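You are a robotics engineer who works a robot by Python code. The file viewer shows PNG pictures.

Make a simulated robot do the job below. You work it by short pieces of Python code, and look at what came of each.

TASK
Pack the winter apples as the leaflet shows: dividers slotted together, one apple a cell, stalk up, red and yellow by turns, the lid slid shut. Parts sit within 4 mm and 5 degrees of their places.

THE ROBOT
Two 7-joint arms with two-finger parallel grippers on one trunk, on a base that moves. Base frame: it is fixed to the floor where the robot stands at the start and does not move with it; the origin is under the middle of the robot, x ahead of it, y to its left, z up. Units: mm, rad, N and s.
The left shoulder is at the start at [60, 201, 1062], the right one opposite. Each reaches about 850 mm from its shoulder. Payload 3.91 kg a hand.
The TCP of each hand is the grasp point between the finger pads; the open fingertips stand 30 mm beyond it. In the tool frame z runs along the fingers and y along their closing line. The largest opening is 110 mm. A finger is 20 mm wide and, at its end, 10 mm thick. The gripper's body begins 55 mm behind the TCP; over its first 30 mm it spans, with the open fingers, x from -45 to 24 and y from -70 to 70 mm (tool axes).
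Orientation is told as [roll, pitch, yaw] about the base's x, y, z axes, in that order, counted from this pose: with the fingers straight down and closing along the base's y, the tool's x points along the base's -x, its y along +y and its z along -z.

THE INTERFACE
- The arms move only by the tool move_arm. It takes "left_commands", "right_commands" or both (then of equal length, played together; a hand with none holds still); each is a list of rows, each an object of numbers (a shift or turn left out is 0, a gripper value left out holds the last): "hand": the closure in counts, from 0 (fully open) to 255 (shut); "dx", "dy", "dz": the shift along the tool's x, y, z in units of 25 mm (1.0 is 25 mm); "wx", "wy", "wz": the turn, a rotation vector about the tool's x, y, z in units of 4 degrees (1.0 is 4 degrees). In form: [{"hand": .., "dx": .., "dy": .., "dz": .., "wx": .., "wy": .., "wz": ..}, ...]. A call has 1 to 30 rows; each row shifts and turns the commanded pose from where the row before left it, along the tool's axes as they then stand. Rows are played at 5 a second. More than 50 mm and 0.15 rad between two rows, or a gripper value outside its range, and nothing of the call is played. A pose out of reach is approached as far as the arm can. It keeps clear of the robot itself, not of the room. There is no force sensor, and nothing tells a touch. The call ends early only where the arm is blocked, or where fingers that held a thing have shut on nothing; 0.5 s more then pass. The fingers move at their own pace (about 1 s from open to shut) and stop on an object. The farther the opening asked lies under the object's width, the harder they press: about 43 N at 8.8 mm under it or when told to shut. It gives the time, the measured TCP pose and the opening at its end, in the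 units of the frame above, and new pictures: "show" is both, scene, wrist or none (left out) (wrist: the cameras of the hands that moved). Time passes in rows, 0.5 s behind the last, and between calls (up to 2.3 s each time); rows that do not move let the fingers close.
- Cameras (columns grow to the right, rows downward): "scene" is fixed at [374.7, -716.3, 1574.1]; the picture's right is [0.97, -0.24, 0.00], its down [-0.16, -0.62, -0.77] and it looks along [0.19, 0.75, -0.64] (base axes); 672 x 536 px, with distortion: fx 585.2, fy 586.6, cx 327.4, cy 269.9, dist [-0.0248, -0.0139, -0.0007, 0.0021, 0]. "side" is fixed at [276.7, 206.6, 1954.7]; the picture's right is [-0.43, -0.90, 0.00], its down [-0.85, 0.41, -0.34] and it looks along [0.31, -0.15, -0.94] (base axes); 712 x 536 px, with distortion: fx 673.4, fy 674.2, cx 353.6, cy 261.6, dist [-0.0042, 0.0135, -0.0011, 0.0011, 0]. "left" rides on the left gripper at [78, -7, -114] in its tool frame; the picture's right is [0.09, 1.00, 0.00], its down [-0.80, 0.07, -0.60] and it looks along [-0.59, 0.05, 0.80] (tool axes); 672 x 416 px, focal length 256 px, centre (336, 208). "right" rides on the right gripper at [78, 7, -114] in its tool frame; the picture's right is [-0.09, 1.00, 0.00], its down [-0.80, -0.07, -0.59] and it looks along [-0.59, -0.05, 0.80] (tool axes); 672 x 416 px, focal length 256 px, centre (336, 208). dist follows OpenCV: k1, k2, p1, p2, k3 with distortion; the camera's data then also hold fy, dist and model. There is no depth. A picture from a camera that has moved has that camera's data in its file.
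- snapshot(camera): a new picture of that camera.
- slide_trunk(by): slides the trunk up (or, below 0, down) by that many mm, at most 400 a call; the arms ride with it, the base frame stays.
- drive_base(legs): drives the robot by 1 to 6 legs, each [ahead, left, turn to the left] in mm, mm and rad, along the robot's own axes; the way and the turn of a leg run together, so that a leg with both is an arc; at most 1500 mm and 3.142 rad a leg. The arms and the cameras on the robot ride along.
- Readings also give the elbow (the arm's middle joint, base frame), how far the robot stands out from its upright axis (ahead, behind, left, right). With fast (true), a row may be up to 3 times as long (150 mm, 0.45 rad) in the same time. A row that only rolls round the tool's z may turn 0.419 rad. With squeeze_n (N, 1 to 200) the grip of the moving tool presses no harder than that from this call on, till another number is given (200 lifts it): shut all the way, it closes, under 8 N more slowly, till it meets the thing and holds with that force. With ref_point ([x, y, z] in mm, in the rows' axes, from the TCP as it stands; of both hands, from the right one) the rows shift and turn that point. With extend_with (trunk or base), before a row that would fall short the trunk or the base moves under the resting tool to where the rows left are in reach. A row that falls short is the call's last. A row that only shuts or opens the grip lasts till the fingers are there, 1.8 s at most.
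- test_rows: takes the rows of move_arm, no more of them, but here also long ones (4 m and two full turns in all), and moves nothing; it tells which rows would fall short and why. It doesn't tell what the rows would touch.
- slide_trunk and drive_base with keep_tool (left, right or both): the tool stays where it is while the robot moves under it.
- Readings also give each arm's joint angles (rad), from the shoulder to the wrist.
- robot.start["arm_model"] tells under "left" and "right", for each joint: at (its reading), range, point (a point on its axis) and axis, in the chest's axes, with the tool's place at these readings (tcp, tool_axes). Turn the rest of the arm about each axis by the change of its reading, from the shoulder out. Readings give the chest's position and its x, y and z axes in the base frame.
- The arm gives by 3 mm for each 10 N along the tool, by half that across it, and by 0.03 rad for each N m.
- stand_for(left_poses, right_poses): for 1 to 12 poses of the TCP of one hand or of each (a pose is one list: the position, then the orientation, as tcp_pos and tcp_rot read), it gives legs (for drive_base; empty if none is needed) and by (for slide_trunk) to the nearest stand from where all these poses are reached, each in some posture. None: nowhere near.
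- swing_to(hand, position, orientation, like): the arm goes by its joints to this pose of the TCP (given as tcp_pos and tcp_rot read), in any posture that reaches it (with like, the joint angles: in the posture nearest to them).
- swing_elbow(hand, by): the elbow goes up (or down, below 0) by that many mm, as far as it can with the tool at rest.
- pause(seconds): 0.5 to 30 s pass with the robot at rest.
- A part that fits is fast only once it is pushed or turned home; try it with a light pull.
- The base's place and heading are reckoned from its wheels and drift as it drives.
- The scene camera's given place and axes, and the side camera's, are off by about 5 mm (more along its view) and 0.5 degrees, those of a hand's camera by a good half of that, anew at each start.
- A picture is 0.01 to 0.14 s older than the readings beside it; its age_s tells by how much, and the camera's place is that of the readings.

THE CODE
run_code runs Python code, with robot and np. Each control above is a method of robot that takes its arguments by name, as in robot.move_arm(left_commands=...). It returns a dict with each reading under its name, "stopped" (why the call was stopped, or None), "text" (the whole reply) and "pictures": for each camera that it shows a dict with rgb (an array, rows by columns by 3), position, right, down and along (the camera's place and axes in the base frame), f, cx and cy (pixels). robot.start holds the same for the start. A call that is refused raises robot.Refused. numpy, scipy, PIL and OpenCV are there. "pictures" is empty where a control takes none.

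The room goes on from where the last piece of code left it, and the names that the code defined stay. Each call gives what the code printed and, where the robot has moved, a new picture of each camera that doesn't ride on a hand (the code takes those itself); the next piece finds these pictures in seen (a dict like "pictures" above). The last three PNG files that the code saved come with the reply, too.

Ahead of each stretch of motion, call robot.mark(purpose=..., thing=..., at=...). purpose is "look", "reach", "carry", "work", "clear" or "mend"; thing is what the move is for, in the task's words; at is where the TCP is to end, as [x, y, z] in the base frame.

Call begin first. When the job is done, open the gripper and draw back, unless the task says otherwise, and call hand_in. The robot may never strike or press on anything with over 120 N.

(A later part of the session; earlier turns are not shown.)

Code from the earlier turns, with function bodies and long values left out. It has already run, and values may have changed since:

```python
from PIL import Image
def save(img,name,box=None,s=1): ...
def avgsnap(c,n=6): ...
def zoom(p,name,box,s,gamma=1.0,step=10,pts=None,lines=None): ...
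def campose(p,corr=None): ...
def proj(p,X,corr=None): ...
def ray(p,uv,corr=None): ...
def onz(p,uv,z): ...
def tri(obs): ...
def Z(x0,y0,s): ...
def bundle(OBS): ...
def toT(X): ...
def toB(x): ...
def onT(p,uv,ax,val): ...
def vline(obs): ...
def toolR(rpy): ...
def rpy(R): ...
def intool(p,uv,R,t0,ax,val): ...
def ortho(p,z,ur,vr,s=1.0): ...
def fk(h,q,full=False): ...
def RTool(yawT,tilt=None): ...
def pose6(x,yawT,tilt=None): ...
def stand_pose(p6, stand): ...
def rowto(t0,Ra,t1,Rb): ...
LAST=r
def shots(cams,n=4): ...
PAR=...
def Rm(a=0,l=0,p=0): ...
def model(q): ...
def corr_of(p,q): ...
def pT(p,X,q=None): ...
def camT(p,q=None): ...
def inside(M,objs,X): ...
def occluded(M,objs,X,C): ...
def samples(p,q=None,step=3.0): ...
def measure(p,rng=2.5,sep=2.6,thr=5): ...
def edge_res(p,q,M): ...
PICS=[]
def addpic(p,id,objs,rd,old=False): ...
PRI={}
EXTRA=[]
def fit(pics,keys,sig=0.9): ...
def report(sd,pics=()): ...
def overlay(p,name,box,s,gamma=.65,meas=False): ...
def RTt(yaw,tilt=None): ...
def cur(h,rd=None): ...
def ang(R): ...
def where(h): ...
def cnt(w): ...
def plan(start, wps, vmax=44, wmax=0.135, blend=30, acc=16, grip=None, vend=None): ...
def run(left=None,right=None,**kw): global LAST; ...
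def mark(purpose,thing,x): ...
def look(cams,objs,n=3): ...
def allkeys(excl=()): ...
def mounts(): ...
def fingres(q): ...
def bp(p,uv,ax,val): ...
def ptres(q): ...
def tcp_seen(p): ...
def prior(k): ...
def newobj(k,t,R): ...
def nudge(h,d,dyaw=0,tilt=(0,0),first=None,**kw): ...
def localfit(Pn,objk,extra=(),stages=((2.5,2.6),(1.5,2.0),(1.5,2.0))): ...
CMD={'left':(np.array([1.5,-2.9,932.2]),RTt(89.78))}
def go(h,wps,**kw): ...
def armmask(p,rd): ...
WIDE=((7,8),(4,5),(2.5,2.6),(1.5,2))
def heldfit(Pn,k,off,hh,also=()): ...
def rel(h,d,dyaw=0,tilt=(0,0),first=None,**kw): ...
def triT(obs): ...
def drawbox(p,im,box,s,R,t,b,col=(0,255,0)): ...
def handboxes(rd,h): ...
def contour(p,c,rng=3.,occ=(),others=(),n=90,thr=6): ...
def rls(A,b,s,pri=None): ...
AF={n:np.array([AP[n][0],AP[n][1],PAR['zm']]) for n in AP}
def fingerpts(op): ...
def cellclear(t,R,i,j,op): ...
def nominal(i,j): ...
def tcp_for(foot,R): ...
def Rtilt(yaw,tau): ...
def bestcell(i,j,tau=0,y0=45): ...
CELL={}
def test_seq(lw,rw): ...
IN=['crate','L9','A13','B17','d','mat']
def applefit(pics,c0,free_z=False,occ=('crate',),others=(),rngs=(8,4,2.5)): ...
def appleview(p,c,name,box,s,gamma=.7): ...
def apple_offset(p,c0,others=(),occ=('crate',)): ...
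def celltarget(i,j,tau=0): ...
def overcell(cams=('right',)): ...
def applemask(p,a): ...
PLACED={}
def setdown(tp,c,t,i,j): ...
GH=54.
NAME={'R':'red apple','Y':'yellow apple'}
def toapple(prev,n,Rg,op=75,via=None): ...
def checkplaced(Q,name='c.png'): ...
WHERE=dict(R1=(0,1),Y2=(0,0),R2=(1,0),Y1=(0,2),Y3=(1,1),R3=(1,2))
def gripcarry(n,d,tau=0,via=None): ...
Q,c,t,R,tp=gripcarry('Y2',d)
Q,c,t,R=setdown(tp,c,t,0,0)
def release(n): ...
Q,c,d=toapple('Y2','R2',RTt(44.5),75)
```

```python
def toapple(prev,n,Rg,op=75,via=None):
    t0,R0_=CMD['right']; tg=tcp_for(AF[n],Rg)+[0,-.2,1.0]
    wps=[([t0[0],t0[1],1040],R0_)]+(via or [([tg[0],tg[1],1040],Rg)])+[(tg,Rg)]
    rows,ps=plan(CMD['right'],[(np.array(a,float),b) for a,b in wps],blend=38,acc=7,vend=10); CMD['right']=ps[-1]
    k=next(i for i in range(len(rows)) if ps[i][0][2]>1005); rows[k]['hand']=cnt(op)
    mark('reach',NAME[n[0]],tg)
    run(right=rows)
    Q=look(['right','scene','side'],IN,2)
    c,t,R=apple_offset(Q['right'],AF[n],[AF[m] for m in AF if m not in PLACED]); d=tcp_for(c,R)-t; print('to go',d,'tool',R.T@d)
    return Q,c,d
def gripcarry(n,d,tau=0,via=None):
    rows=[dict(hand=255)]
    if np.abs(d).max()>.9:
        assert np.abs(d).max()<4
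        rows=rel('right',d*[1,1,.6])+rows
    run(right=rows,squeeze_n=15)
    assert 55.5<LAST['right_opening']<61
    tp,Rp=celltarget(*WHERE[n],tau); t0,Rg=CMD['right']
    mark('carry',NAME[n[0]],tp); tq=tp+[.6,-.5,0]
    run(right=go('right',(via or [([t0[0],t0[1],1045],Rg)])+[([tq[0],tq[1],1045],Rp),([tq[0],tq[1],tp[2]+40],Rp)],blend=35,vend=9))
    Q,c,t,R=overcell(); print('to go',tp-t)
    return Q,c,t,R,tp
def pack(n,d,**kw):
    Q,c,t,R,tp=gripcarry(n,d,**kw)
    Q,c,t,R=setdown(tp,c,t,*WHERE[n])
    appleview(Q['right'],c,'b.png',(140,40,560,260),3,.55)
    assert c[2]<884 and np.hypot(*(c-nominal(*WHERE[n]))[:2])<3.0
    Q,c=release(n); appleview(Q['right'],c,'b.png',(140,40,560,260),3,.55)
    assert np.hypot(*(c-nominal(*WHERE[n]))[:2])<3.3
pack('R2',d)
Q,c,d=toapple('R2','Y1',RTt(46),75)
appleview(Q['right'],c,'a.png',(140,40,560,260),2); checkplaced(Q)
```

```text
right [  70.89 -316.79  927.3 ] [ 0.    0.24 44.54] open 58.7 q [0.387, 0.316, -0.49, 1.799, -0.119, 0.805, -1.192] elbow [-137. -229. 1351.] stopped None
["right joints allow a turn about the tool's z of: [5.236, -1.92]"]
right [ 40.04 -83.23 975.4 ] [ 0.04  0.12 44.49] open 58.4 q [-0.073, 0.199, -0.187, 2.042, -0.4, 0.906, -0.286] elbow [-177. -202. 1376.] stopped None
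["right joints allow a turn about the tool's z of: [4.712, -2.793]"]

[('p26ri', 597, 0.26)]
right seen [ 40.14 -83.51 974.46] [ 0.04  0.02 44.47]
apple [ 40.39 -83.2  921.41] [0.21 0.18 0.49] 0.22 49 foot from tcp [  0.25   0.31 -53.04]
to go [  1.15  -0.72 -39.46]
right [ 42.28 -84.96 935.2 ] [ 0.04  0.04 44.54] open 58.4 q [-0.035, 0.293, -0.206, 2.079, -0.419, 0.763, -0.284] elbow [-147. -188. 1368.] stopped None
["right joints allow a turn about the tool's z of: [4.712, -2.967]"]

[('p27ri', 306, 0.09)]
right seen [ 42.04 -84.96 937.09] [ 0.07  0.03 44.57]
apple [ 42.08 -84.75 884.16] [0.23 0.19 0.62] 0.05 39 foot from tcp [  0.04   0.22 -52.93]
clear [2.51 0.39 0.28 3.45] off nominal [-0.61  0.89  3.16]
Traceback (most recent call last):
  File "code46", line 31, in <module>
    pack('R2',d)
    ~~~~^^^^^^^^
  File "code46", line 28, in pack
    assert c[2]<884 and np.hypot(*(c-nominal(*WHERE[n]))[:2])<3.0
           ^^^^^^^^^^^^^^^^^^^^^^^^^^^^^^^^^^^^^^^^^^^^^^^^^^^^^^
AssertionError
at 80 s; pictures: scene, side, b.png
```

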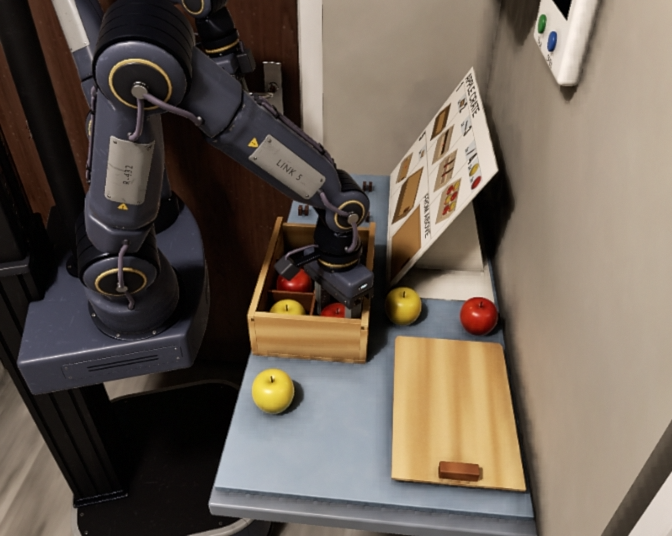

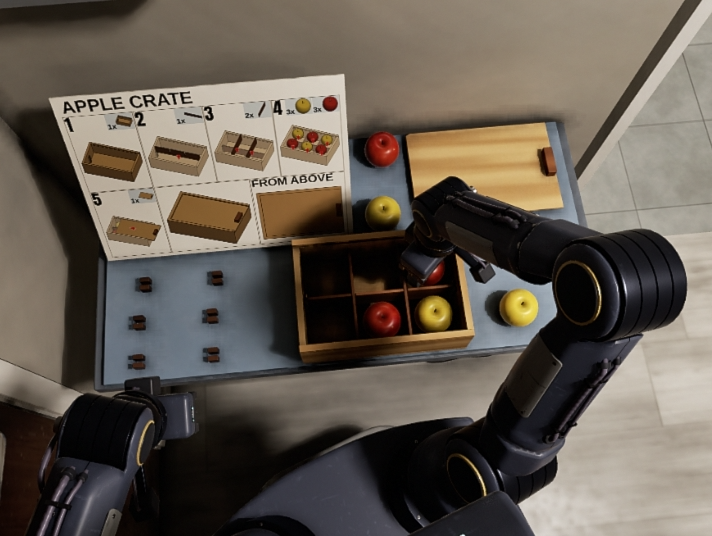

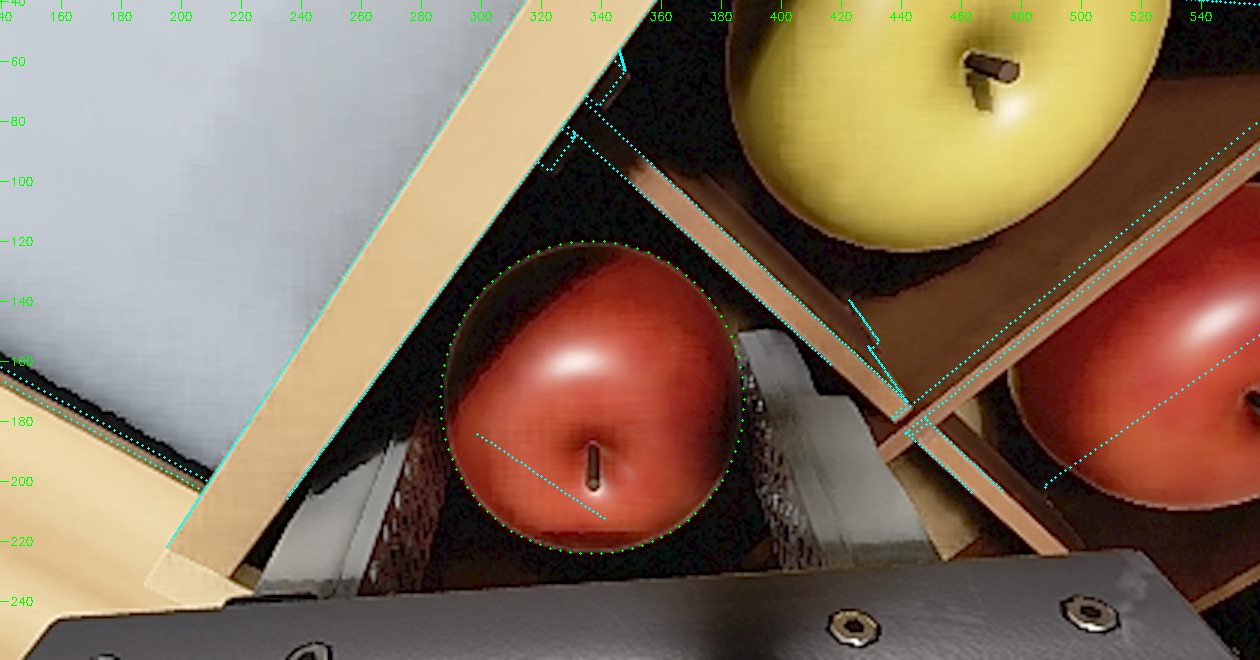

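```python
for a,b in(('A18','A13'),('B18','B17'),('L18','L9')):
    for s in 'uvzalp': PAR[a+s]=PAR[b+s]
    PRI.update({a+'p':(0,.05),a+'l':(0,1.),a+'z':(8.3,.7)})
IN2=['crate','L18','A18','B18','d','mat']
Q=look(['right','left','scene','side'],IN2,3); Q['right']['skip']=('mat','d')
for p in Q.values(): p['mask']=armmask(p,p['rd'])+[applemask(p,a) for a in [[42,-85,882]]+list(PLACED.values())]
localfit(Q,['A18','B18','L18'],stages=WIDE)
overlay(Q['right'],'a.png',(140,0,672,260),3,.55); overlay(Q['side'],'b.png',(280,215,490,375),6,.5); overlay(Q['left'],'c.png',(0,100,260,260),5,.55)
```

```text
A18u=3.34±0.52  A18v=-41.46±0.44  A18z=8.24±0.52  A18a=-90.24±0.20  A18l=0.04±0.96  A18p=0.00±0.05  B18u=-0.78±3.00  B18v=39.80±0.30  B18z=7.81±0.35  B18a=-90.21±0.54  B18l=-0.06±1.00  B18p=-0.00±0.05  L18u=3.12±0.29  L18v=-1.01±0.44  L18z=8.40±0.67  L18a=-0.15±0.11  L18l=0.19±0.27  L18p=0.00±0.05
[('p28ri', 345, 0.1), ('p28le', 344, 0.16), ('p28sc', 558, 0.11), ('p28si', 634, 0.29)]
left seen [-178.26  298.32 1103.48] [  0.19 -13.92  -0.1 ]
right seen [ 43.98 -84.98 936.56] [ 0.01 -0.03 44.55]
at 80 s; pictures: a.png, b.png, c.png
```

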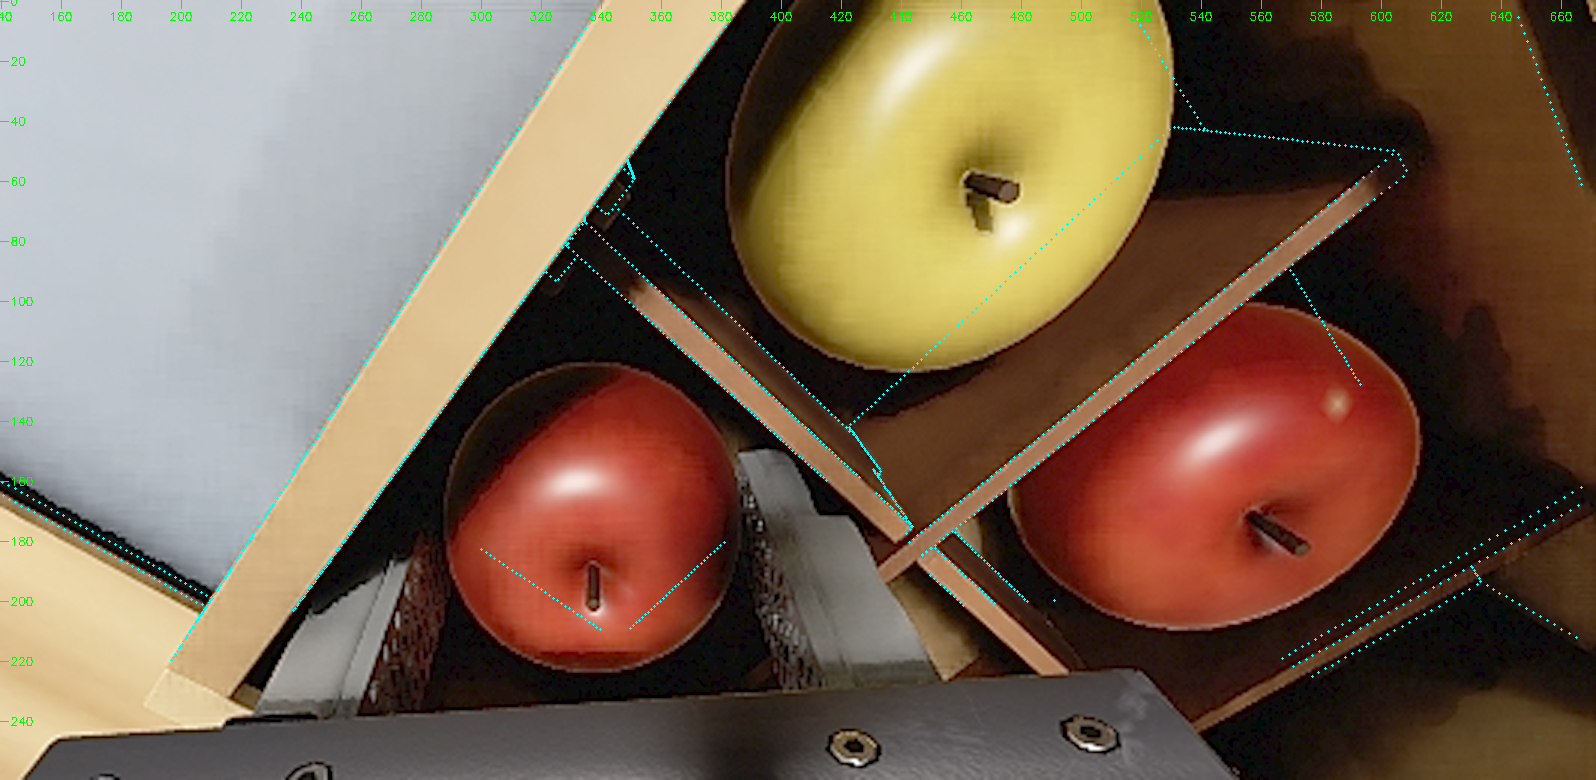

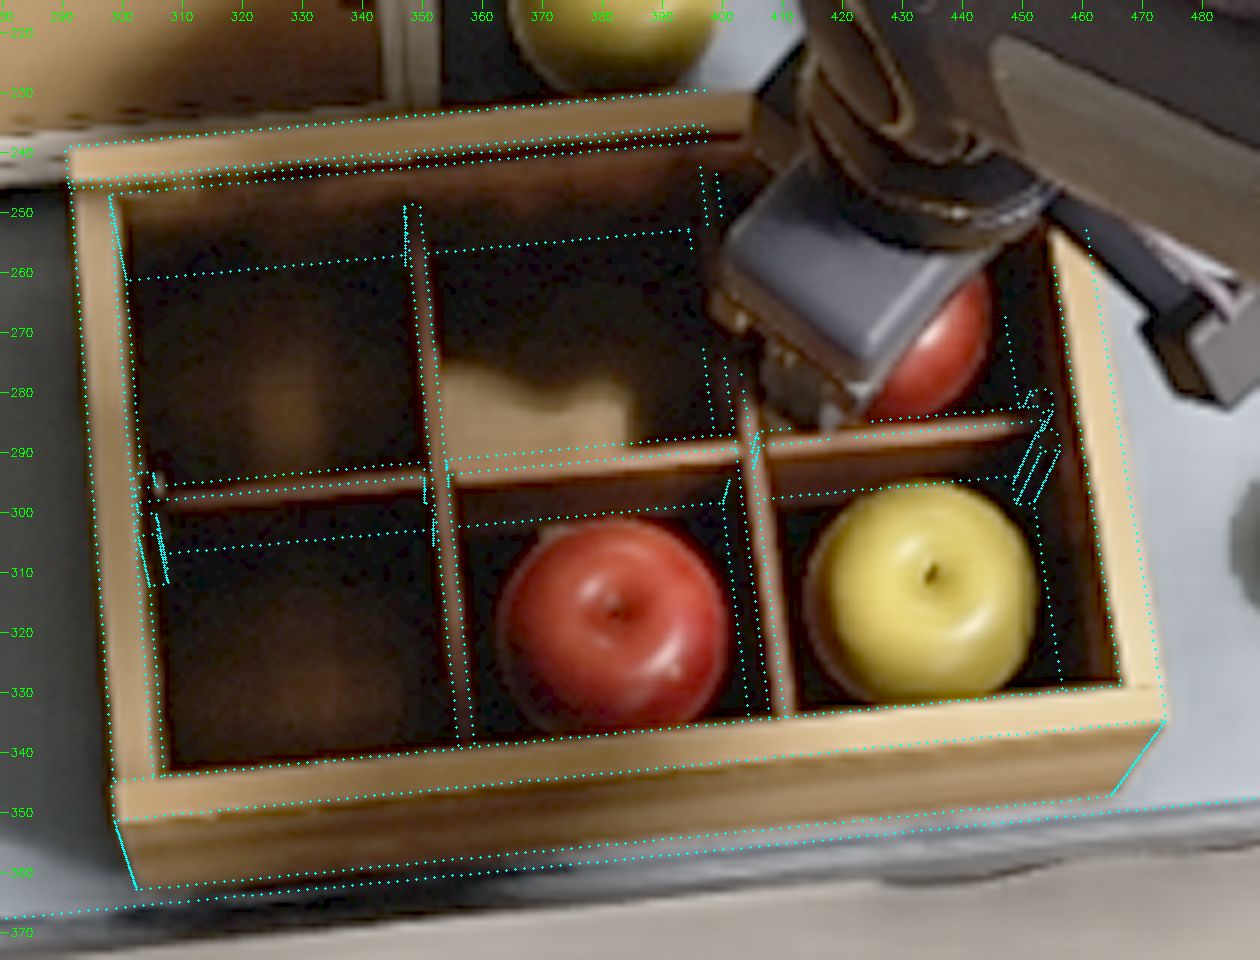

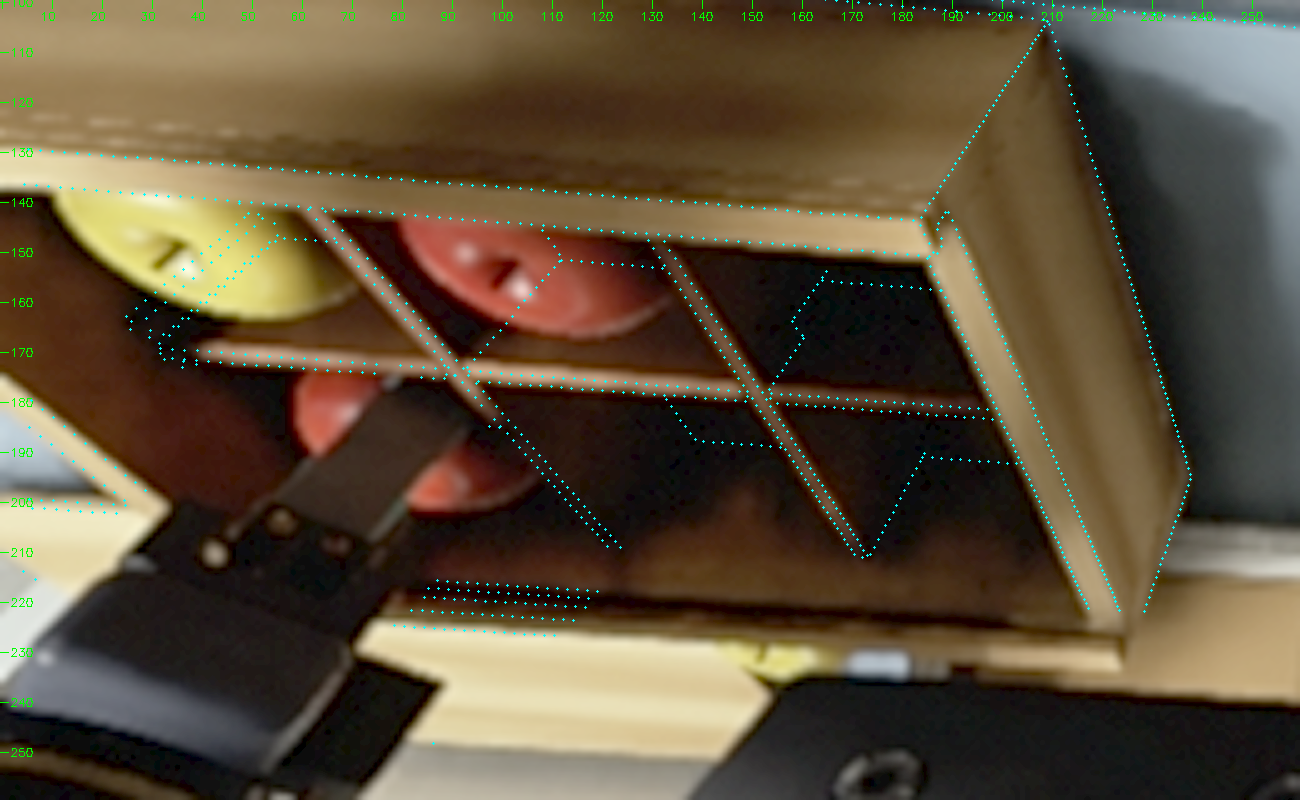

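```python
def cratefit(pics,keep=False):
    old={k:PAR[k] for k in('cu','cv','ca')}; sk=[p.get('skip',()) for p in pics]; ex=list(EXTRA); EXTRA[:]=[]
    for p in pics:
        p['skip']=tuple(o for o in p['objs'] if o!='crate')
        if 'mask' not in p: p['mask']=armmask(p,p['rd'])
    for rng,sep in((2.5,2.6),(1.5,2)):
        [measure(p,rng,sep) for p in pics]; sd=fit(pics,['cu','cv','ca'])
    print([p['id'] for p in pics],{k:round(PAR[k],2) for k in old})
    if not keep: PAR.update(old)
    for p,s in zip(pics,sk): p['skip']=s
    EXTRA[:]=ex
byid={p['id']:p for p in PICS}
for i in sorted({int(k[1:-2]) for k in byid}):
    ps=[byid[f'p{i}{c}'] for c in('sc','si') if f'p{i}{c}' in byid]
    if len(ps)==2: cratefit(ps)
```

```text
['p0sc', 'p0si'] {'cu': 1.18, 'cv': -2.38, 'ca': -0.01}
['p1sc', 'p1si'] {'cu': 1.22, 'cv': -2.47, 'ca': -0.06}
['p4sc', 'p4si'] {'cu': 1.21, 'cv': -2.43, 'ca': -0.03}
['p5sc', 'p5si'] {'cu': 1.23, 'cv': -2.39, 'ca': -0.05}
['p6sc', 'p6si'] {'cu': 1.23, 'cv': -2.39, 'ca': -0.06}
['p7sc', 'p7si'] {'cu': 1.2, 'cv': -2.4, 'ca': -0.03}
['p8sc', 'p8si'] {'cu': 1.23, 'cv': -2.45, 'ca': -0.02}
['p9sc', 'p9si'] {'cu': 1.25, 'cv': -2.44, 'ca': -0.04}
['p10sc', 'p10si'] {'cu': 1.17, 'cv': -2.41, 'ca': -0.07}
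['p11sc', 'p11si'] {'cu': 1.14, 'cv': -2.38, 'ca': -0.05}
['p12sc', 'p12si'] {'cu': 1.14, 'cv': -2.42, 'ca': -0.05}
['p13sc', 'p13si'] {'cu': 1.15, 'cv': -2.4, 'ca': -0.08}
['p16sc', 'p16si'] {'cu': 1.13, 'cv': -2.45, 'ca': -0.05}
['p21sc', 'p21si'] {'cu': 0.89, 'cv': -2.46, 'ca': 0.01}
['p25sc', 'p25si'] {'cu': 0.61, 'cv': -3.4, 'ca': -0.04}
['p28sc', 'p28si'] {'cu': 0.64, 'cv': -3.39, 'ca': -0.08}
at 80 s; pictures: none, as the robot has not moved
```

```python
cratefit([Q['scene'],Q['side']],keep=True)
EXTRA[:]=[]
def divpri():
    PRI.update(L18u=(PAR['cu']+.1,.3),L18v=(PAR['cv']+.7,.5),L18a=(PAR['ca']-.08,.15),A18u=(PAR['cu']-.5,.5),B18u=(PAR['cu']-.5,.5),A18v=(PAR['cv']-40.4,.7),B18v=(PAR['cv']+42.9,.7))
divpri()
for k in('L18u','L18v','L18a','A18u','B18u','A18v','B18v'): PAR[k]=PRI[k][0]
for i in range(6): PAR[f"{Q['right']['id']}_{i}"]=0.
localfit(Q,['A18','B18','L18'],stages=WIDE)
IN=IN2
t,R=tcp_seen(Q['right']); mk=Q['right'].pop('mask'); c,t,R=apple_offset(Q['right'],[42,-85,882],list(PLACED.values()),('crate','L18','A18','B18')); Q['right']['mask']=mk
print(c-nominal(1,0),CMD['right'][0])
overlay(Q['right'],'a.png',(140,0,672,260),3,.55);
```

```text
['p28sc', 'p28si'] {'cu': 0.64, 'cv': -3.39, 'ca': -0.08}
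A18u=0.38±0.38  A18v=-43.50±0.27  A18z=9.56±0.39  A18a=-90.28±0.19  A18l=-0.12±0.96  A18p=-0.00±0.05  B18u=0.15±0.50  B18v=39.18±0.28  B18z=7.68±0.34  B18a=-90.12±0.51  B18l=-0.12±1.00  B18p=0.00±0.05  L18u=0.67±0.17  L18v=-2.68±0.50  L18z=7.93±0.54  L18a=-0.12±0.07  L18l=0.23±0.27  L18p=0.00±0.05
[('p28ri', 365, 0.09), ('p28le', 343, 0.16), ('p28sc', 568, 0.08), ('p28si', 686, 0.12)]
left seen [-178.58  297.9  1103.91] [  0.19 -13.93  -0.12]
right seen [ 41.52 -85.94 936.48] [-0.01  0.02 44.56]
apple [ 41.55 -85.75 883.59] [0.21 0.17 0.51] 0.02 46 foot from tcp [  0.02   0.19 -52.89]
[-0.6   0.84  2.59] [ 43.04 -85.45 933.99]
at 80 s; pictures: a.png
```

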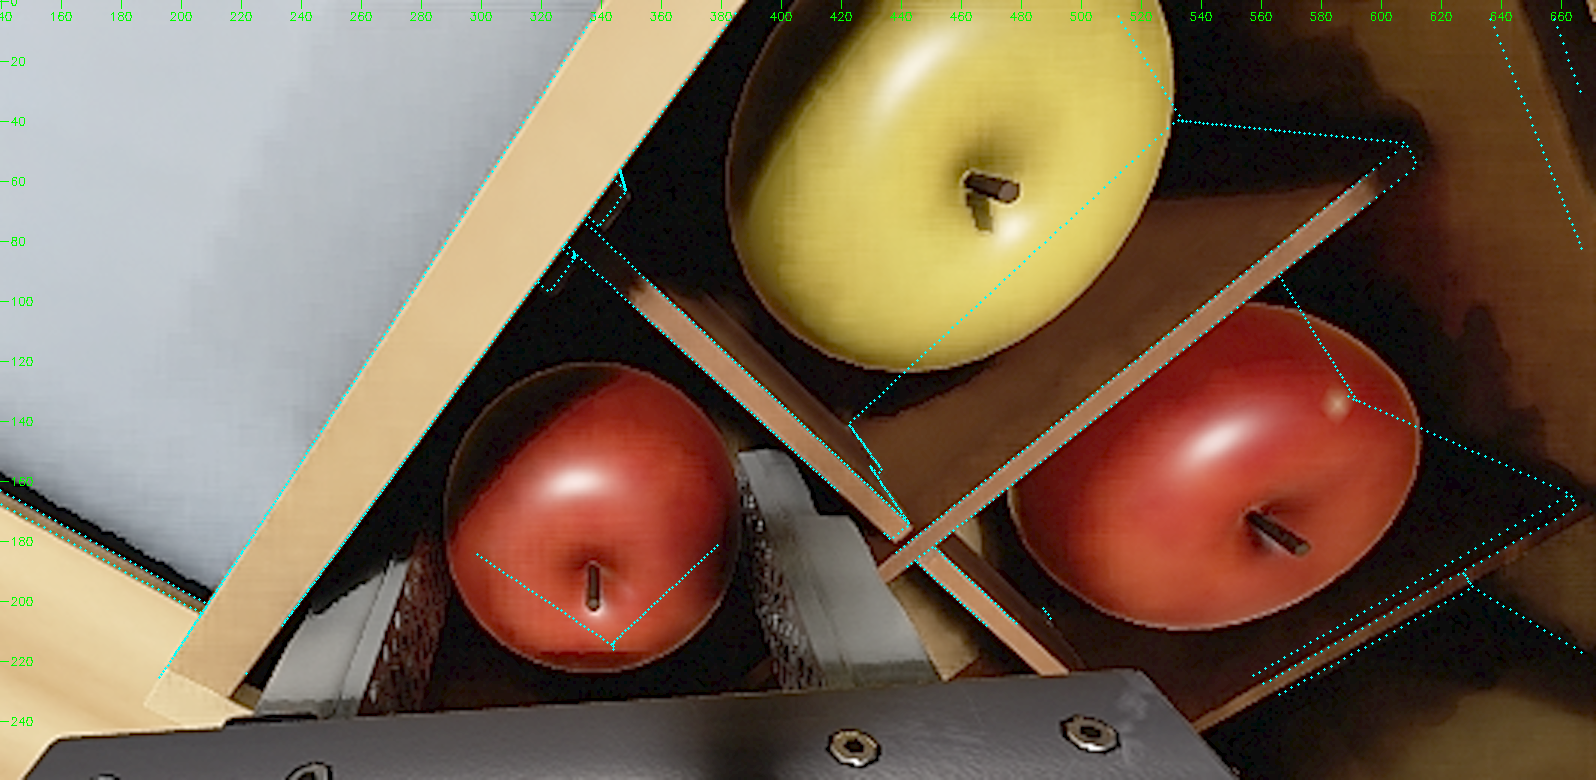

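```python
for k in('L18u','L18v','L18a','A18u','B18u','A18v','B18v'): PAR[k]=PRI[k][0]
PAR.update(A18z=8.2,B18z=8.2,L18z=8.1,L18l=0); VA,VB=PAR['A18v'],PAR['B18v']; PAR['L9u']=PAR['L18u']
DIV=('crate','L18','A18','B18')
def overcell(cams=('right',)):
    Q=look(list(cams),IN,2); Q['right']['skip']=('mat','d')
    t,R=cur('right'); foot=t+R[:,2]*(GH-31)-[0,0,31]
    for p in Q.values(): p['mask']=armmask(p,p['rd'])+[applemask(p,a) for a in [foot]+list(PLACED.values())]
    localfit(Q,[],stages=((7,8),(4,5),(4,4),(2.5,2.6),(1.5,2)))
    t,R=tcp_seen(Q['right']); mk=Q['right'].pop('mask')
    c,t,R=apple_offset(Q['right'],t+R[:,2]*(GH-31)-[0,0,31],list(PLACED.values()),DIV); Q['right']['mask']=mk
    return Q,c,t,R
def release(n,pre=[]):
    run(right=pre+[dict(hand=cnt(62.1))])
    Q,c,t,R=overcell(); print('off nominal',c-nominal(*WHERE[n])); PLACED[n]=np.r_[c[:2],881]
    return Q,c
def checkplaced(Q,name='c.png'):
    o=np.array([PAR['cu'],PAR['cv']])
    for p in (Q['scene'],Q['side']): p['mask']=armmask(p,p['rd'])
    cratefit([Q['scene'],Q['side']],keep=True); dd=np.array([PAR['cu'],PAR['cv']])-o
    for k in DIV[1:]: PAR[k+'u']+=dd[0]; PAR[k+'v']+=dd[1]
    globals().update(VA=PAR['A18v'],VB=PAR['B18v']); PAR['L9u']=PAR['L18u']
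    for n in PLACED:
        PLACED[n][:2]+=dd
        c,sd_,md,k=applefit([Q['scene'],Q['side']],PLACED[n],False,DIV,list(PLACED.values()),rngs=(2,1.5)); print(n,c,'off',c-nominal(*WHERE[n]),sd_,k)
    a=appleview(Q['side'],list(PLACED.values()),None,(280,215,490,375),4,.6); b=appleview(Q['scene'],list(PLACED.values()),None,(235,210,395,370),4,.6)
    Image.fromarray(np.hstack([a,b])).save(name)
Q,c=release('R2',rel('right',[-.8,.8,.6]))
appleview(Q['right'],c,'b.png',(140,40,672,260),2.5,.55)
assert LAST['right_opening']>61
Q,c,d=toapple('R2','Y1',RTt(46),75)
appleview(Q['right'],c,'a.png',(140,40,560,260),2); checkplaced(Q)
```

```text
right [ 39.42 -84.73 935.3 ] [ 0.04  0.04 44.54] open 62.6 q [-0.038, 0.291, -0.206, 2.082, -0.419, 0.764, -0.279] elbow [-150. -189. 1366.] stopped None
["right joints allow a turn about the tool's z of: [4.712, -2.967]"]

[('p29ri', 350, 0.21)]
right seen [ 40.45 -85.02 935.04] [-0.08  0.04 44.48]
apple [ 40.42 -85.09 882.03] [0.2  0.18 0.52] 0.04 46 foot from tcp [ -0.04  -0.07 -53.01]
off nominal [-1.73  1.5   1.03]
right [ -40.77 -226.77  927.1 ] [ 0.16  0.17 46.15] open 75.8 q [0.147, 0.014, -0.524, 2.29, -0.436, 0.667, -0.801] elbow [-234. -226. 1381.] stopped None
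["right joints allow a turn about the tool's z of: [3.665, -2.094]"]
apple [ -38.21 -226.64  873.85] [0.19 0.15 0.49] 0.25 69 foot from tcp [  1.27   0.3  -53.73]
to go [1.26 0.22 0.27] tool [-1.03 -0.76 -0.27]
['p30sc', 'p30si'] {'cu': 0.6, 'cv': -3.42, 'ca': -0.04}
R1 [-40.93  -2.38 881.  ] off [-0.03  1.04  0.  ] [0.36 0.38 0.  ] 42
Y2 [-39.33 -85.72 881.  ] off [1.57 0.9  0.  ] [0.34 0.31 0.  ] 55
R2 [ 41.28 -84.54 881.  ] off [-0.81  2.08  0.  ] [0.35 0.36 0.  ] 63
at 84 s; pictures: scene, side, b.png, a.png, c.png
```

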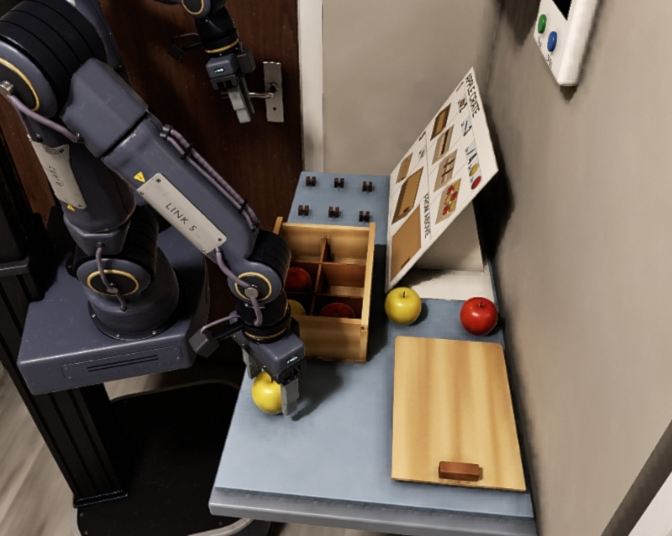

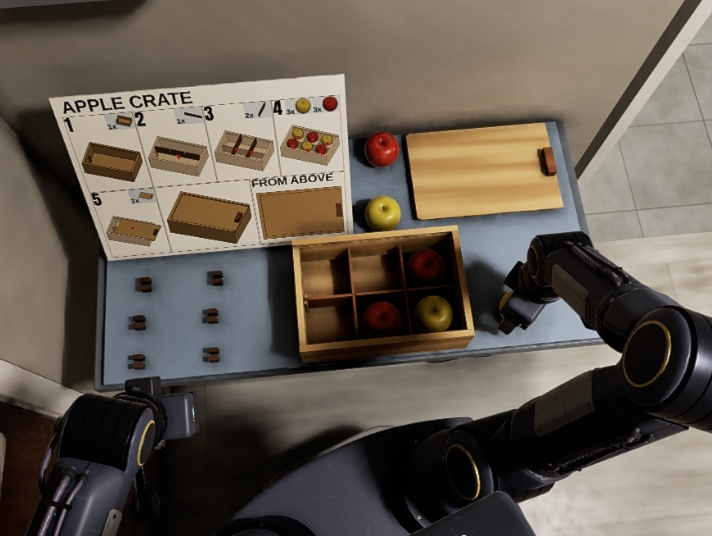

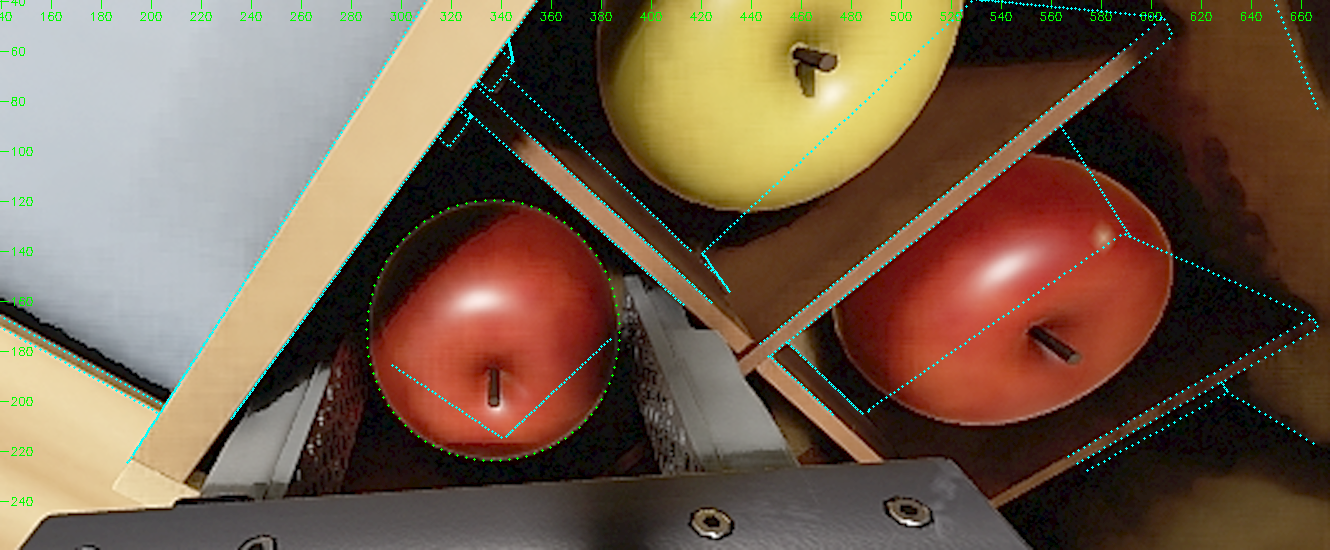

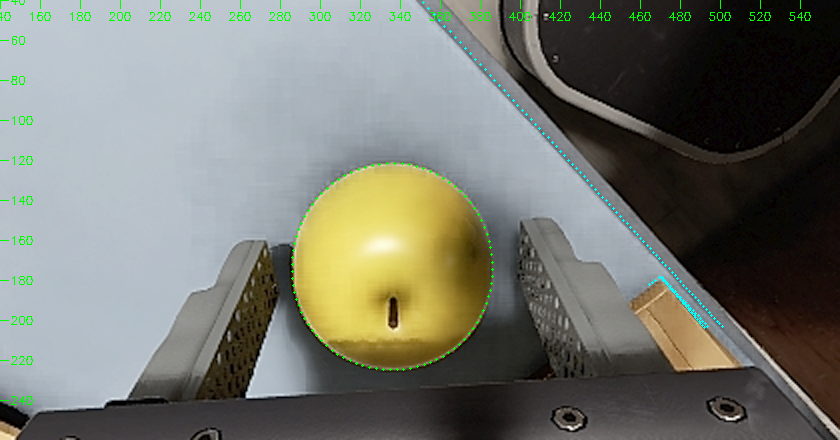

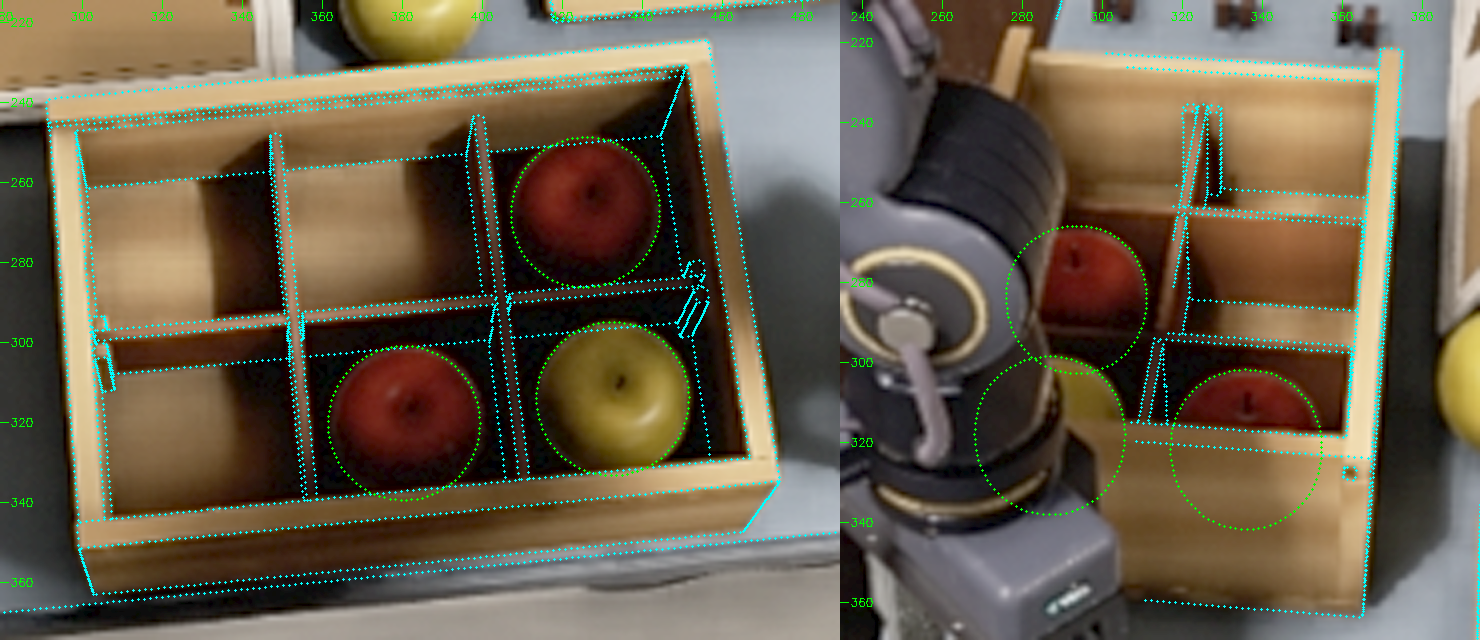

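```python
CELL[0,2]=(46,2.0,-.8,None); CELL[1,1]=(42,-1.2,.9,None)
def setdown(tp,c,t,i,j):
    d=(tp-t)*.75; dz=881.5-c[2]-.6
    assert np.abs(d[:2]).max()<4 and -48<dz<-34,(d,dz)
    run(right=rel('right',[d[0],d[1],dz],first=[d[0],d[1],-7],acc=5,vmax=13,vend=3,blend=2))
    Q,c,t,R=overcell(); print('clear',cellclear(t,R,i,j,62.3),'off nominal',c-nominal(i,j))
    return Q,c,t,R
def pack(n,d,**kw):
    Q,c,t,R,tp=gripcarry(n,d,**kw)
    Q,c,t,R=setdown(tp,c,t,*WHERE[n])
    appleview(Q['right'],c,'b.png',(140,40,560,260),3,.55)
    assert c[2]<884.5 and np.hypot(*(c-nominal(*WHERE[n]))[:2])<3.1
    Q,c=release(n); appleview(Q['right'],c,'b.png',(140,40,560,260),3,.55)
    assert np.hypot(*(c-nominal(*WHERE[n]))[:2])<3.3 and LAST['right_opening']>61
pack('Y1',d)
Q,c,d=toapple('Y1','Y3',RTt(44),72)
appleview(Q['right'],c,'a.png',(60,0,640,260),2); checkplaced(Q)
```

```text
right [ -38.78 -227.85  927.2 ] [ 0.24  0.09 46.09] open 57.1 q [0.148, 0.016, -0.524, 2.285, -0.431, 0.668, -0.806] elbow [-232. -227. 1381.] stopped None
["right joints allow a turn about the tool's z of: [3.84, -2.094]"]
right [-39.24  77.36 976.5 ] [ 0.16  0.17 46.09] open 57.1 q [-0.349, 0.368, 0.112, 2.077, -0.45, 0.909, 0.321] elbow [-146. -146. 1373.] stopped None
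["right joints allow a turn about the tool's z of: [4.189, -4.014]"]

[('p31ri', 628, 0.21)]
right seen [-39.56  77.96 974.97] [ 0.25  0.02 46.03]
apple [-39.76  78.31 921.17] [0.21 0.19 0.52] 0.23 50 foot from tcp [ -0.21   0.35 -53.8 ]
to go [  0.65   1.02 -39.97]
right [-39.23  79.07 936.6 ] [ 0.16  0.17 46.09] open 57.1 q [-0.346, 0.463, 0.075, 2.117, -0.511, 0.777, 0.368] elbow [-120. -125. 1363.] stopped None
["right joints allow a turn about the tool's z of: [4.189, -3.84]"]

[('p32ri', 621, 0.21)]
right seen [-39.68  79.26 935.  ] [ 0.17  0.02 46.06]
apple [-39.85  79.5  881.5 ] [0.22 0.19 0.46] 0.09 44 foot from tcp [ -0.18   0.24 -53.5 ]
clear [0.57 1.81 2.03 1.07] off nominal [ 1.05 -0.28  0.5 ]
right [-39.    78.73 937.  ] [ 0.16  0.17 46.09] open 61.7 q [-0.344, 0.463, 0.075, 2.115, -0.51, 0.778, 0.367] elbow [-120. -125. 1363.] stopped None
["right joints allow a turn about the tool's z of: [4.189, -3.84]"]

[('p33ri', 593, 0.23)]
right seen [-39.36  78.85 935.36] [ 0.14  0.04 46.02]
apple [-39.85  79.11 881.26] [0.22 0.18 0.44] 0.18 46 foot from tcp [ -0.49   0.26 -54.1 ]
off nominal [ 1.06 -0.67  0.26]
right [146.08 -28.01 927.2 ] [ 0.2   0.12 44.31] open 71.9 q [0.04, 0.585, -0.044, 1.665, -0.412, 0.906, -0.241] elbow [ -66. -151. 1325.] stopped None
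["right joints allow a turn about the tool's z of: [4.363, -3.142]"]
apple [147.41 -25.12 873.2 ] [0.18 0.15 0.49] 0.23 69 foot from tcp [  1.01   1.45 -53.12]
to go [0.92 1.36 0.88] tool [-1.61  0.33 -0.87]
['p34sc', 'p34si'] {'cu': 0.46, 'cv': -3.45, 'ca': -0.02}
R1 [-41.14  -2.36 881.  ] off [-0.1   1.09 -0.  ] [0.25 0.29 0.  ] 100
Y2 [-39.56 -85.41 881.  ] off [ 1.48  1.24 -0.  ] [0.26 0.27 0.  ] 98
R2 [ 40.63 -84.58 881.  ] off [-1.33  2.07 -0.  ] [0.3  0.29 0.  ] 89
Y1 [-39.7   79.35 881.  ] off [ 1.35 -0.4  -0.  ] [0.28 0.28 0.  ] 92
at 96 s; pictures: scene, side, b.png, a.png, c.png
```

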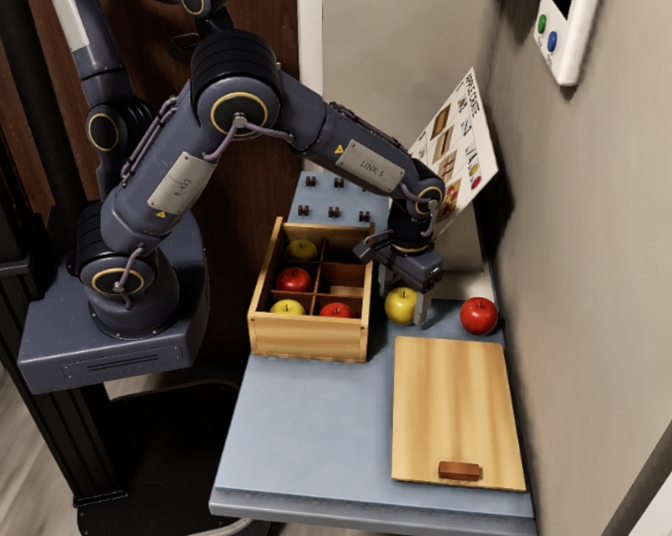

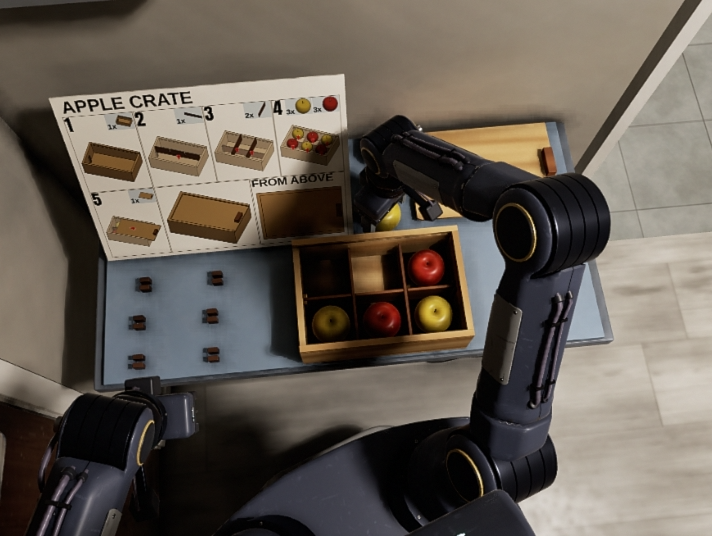

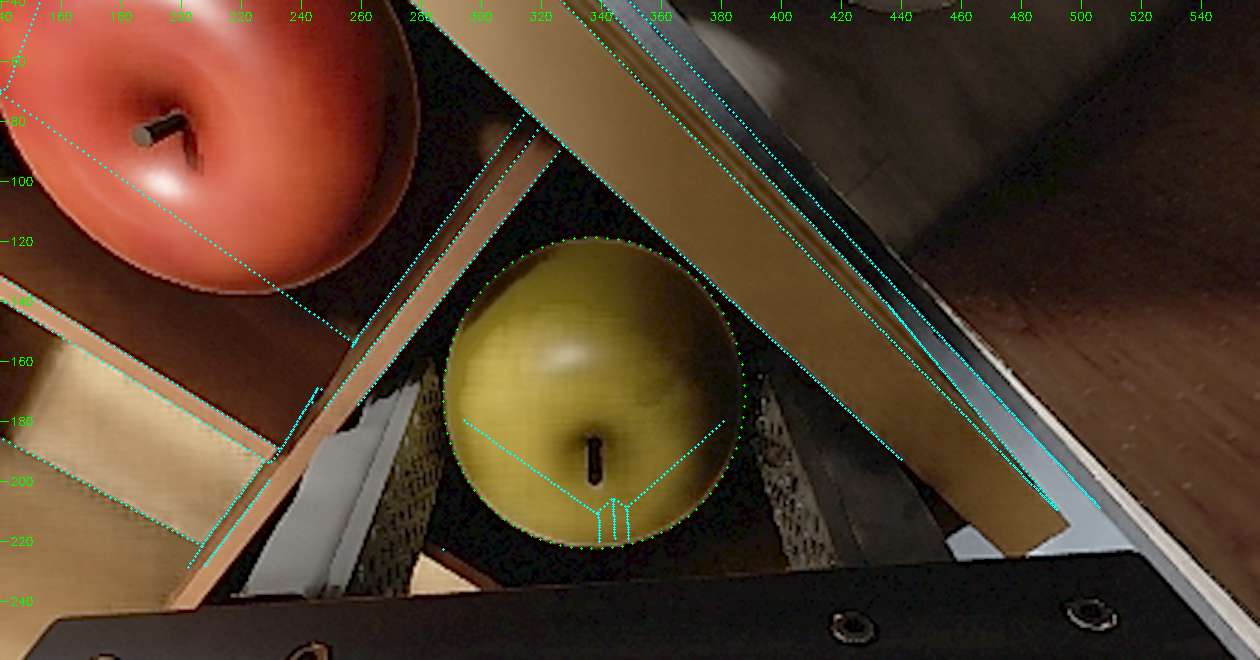

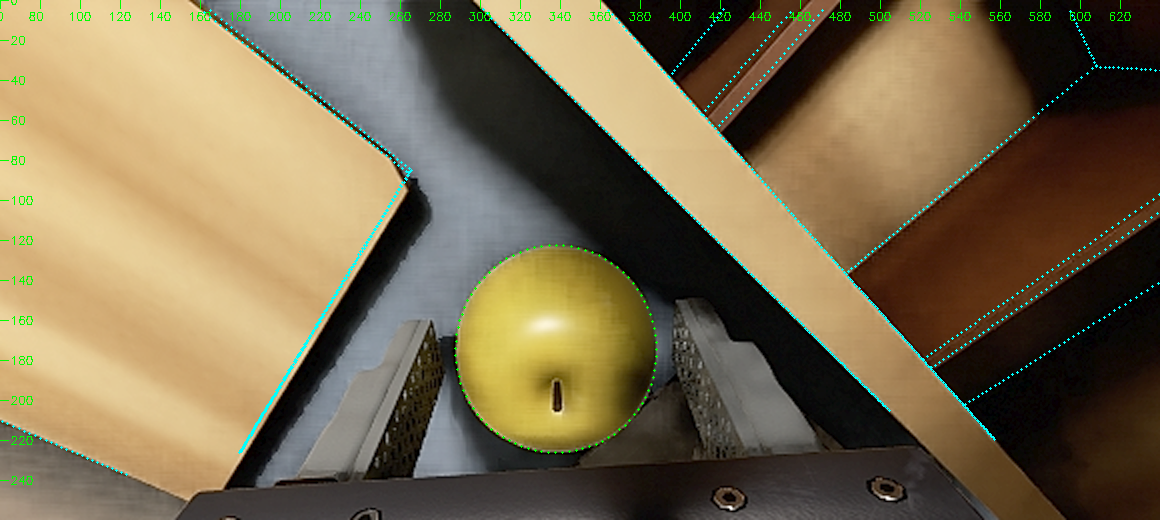

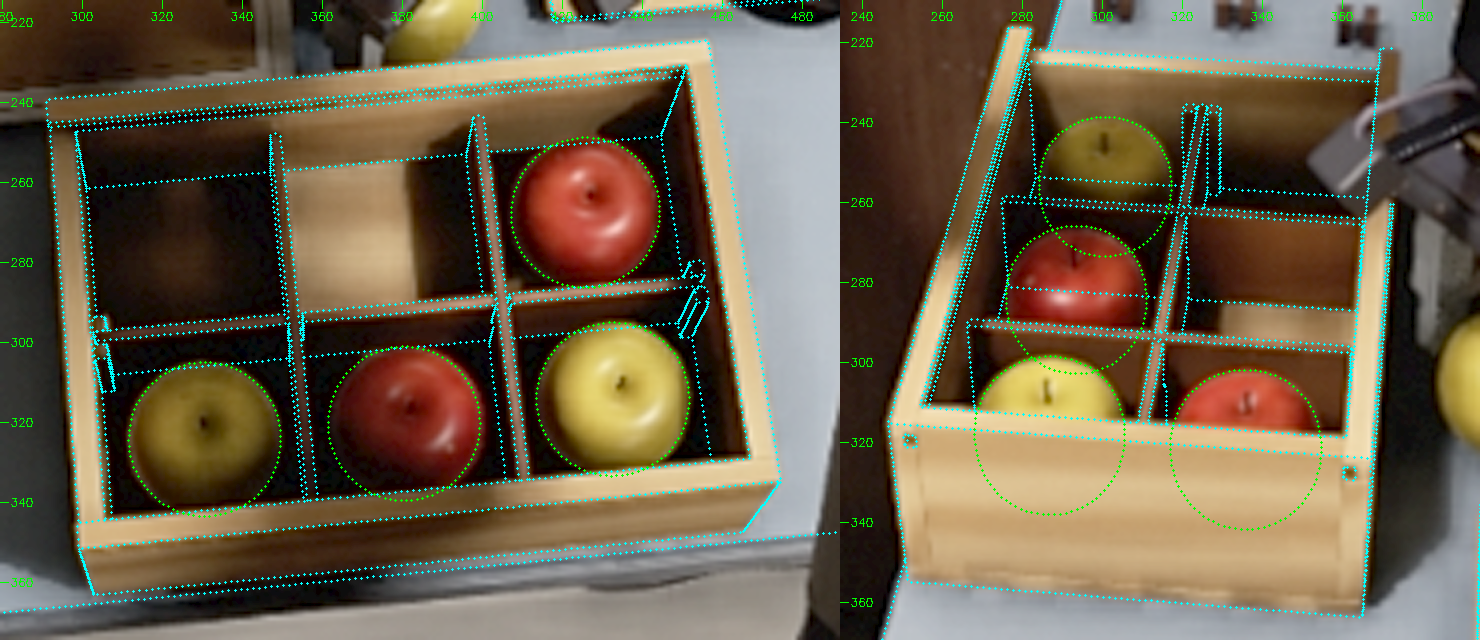

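```python
pack('Y3',d)
def boxpts(b,st=4):
    g=[np.linspace(b[2*i],b[2*i+1],max(2,int((b[2*i+1]-b[2*i])/st)+1)) for i in range(3)]
    return np.array(np.meshgrid(*g)).reshape(3,-1).T
def handpts(op):
    o=op/2; ph=np.linspace(0,6.28,24)
    cyl=np.array([[r_*np.cos(a),r_*np.sin(a),z] for a in ph for z,r_ in [(z,36) for z in range(-170,-99,10)]+[(z,52) for z in range(-245,-169,10)]])
    return np.vstack([boxpts([-24,24,-57,57,-102,-55]),boxpts([-45,-24,-22,22,-105,-62]),boxpts([-10,10,o,o+16.5,-55,30]),boxpts([-10,10,-o-16.5,-o,-55,30]),cyl,boxpts([65,110,-10,25,-145,-100])])
def roomclear(t,R,op):
    X=handpts(op)@R.T+t
    a=np.array([118,872.]); b=np.array([269,1135.5]); e=(b-a)/np.linalg.norm(b-a)
    s=np.clip((X[:,[0,2]]-a)@e,0,np.linalg.norm(b-a)); dp=np.linalg.norm(X[:,[0,2]]-a-s[:,None]*e,axis=1)
    return round(320-X[:,0].max(),1),round(np.hypot(dp,np.maximum(0,26.8-X[:,1])).min(),1)
for yaw in(15,22,28,35):
    for tau in(9,11):
        Rg=Rtilt(yaw,tau); tg=tcp_for(AF['R3'],Rg); print(yaw,tau,[roomclear(tg+dd,Rg,72) for dd in([0,0,0],[-4,-5,35],[-12,-15,70],[-30,-25,110])])
```

```text
right [146.24 -24.97 927.7 ] [ 0.12  0.04 44.2 ] open 58.7 q [0.033, 0.586, -0.045, 1.658, -0.412, 0.915, -0.234] elbow [ -66. -151. 1326.] stopped None
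["right joints allow a turn about the tool's z of: [4.363, -3.142]"]
right [ 40.46  -3.77 974.3 ] [-0.06  0.41 42.14] open 58.7 q [-0.126, 0.328, -0.007, 1.974, -0.431, 0.934, 0.01] elbow [-143. -174. 1368.] stopped None
["right joints allow a turn about the tool's z of: [4.189, -3.665]"]

[('p35ri', 723, 0.18)]
right seen [ 40.76  -3.67 973.64] [ 0.05  0.3  42.03]
apple [ 40.38  -3.74 919.5 ] [0.21 0.17 0.47] 0.06 49 foot from tcp [ -0.38  -0.07 -54.14]
to go [ -0.     1.12 -38.64]
right [ 38.94  -1.67 936.7 ] [-0.06  0.41 42.14] open 58.7 q [-0.112, 0.412, -0.031, 2.014, -0.469, 0.81, 0.042] elbow [-120. -162. 1358.] stopped None
["right joints allow a turn about the tool's z of: [4.189, -3.665]"]

[('p36ri', 527, 0.17)]
right seen [ 40.14  -2.15 935.26] [ 0.04  0.3  42.03]
apple [ 39.85  -2.16 880.84] [0.19 0.18 0.47] 0.02 50 foot from tcp [ -0.3   -0.01 -54.42]
clear [2.47 2.88 2.45 2.32] off nominal [-2.11  1.29 -0.16]
right [ 40.68  -2.62 935.5 ] [ 0.01  0.16 42.19] open 62.6 q [-0.113, 0.412, -0.033, 2.016, -0.473, 0.803, 0.045] elbow [-120. -162. 1358.] stopped None
["right joints allow a turn about the tool's z of: [4.189, -3.665]"]

[('p37ri', 533, 0.15)]
right seen [ 40.29  -2.11 934.63] [ 0.05  0.04 42.02]
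apple [ 39.87  -2.56 880.93] [0.18 0.15 0.42] 0.03 58 foot from tcp [ -0.41  -0.45 -53.71]
off nominal [-2.08  0.89 -0.07]
15 9 [(np.float64(12.8), np.float64(20.9)), (np.float64(16.8), np.float64(20.3)), (np.float64(24.8), np.float64(23.2)), (np.float64(42.8), np.float64(32.0))]
15 11 [(np.float64(15.8), np.float64(22.5)), (np.float64(19.8), np.float64(20.3)), (np.float64(27.8), np.float64(24.0)), (np.float64(45.8), np.float64(33.3))]
22 9 [(np.float64(11.4), np.float64(25.4)), (np.float64(15.4), np.float64(21.7)), (np.float64(23.4), np.float64(24.3)), (np.float64(41.4), np.float64(34.5))]
22 11 [(np.float64(14.4), np.float64(26.9)), (np.float64(18.4), np.float64(21.6)), (np.float64(26.4), np.float64(25.4)), (np.float64(44.4), np.float64(36.5))]
28 9 [(np.float64(10.7), np.float64(27.5)), (np.float64(14.7), np.float64(21.8)), (np.float64(22.7), np.float64(25.6)), (np.float64(40.7), np.float64(38.0))]
28 11 [(np.float64(13.5), np.float64(29.4)), (np.float64(17.5), np.float64(21.6)), (np.float64(25.5), np.float64(26.9)), (np.float64(43.5), np.float64(40.3))]
35 9 [(np.float64(6.4), np.float64(30.6)), (np.float64(10.4), np.float64(21.8)), (np.float64(18.4), np.float64(27.6)), (np.float64(36.4), np.float64(42.8))]
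35 11 [(np.float64(8.7), np.float64(30.6)), (np.float64(12.7), np.float64(23.4)), (np.float64(20.7), np.float64(29.0)), (np.float64(38.7), np.float64(43.0))]
at 103 s; pictures: scene, side, b.png
```

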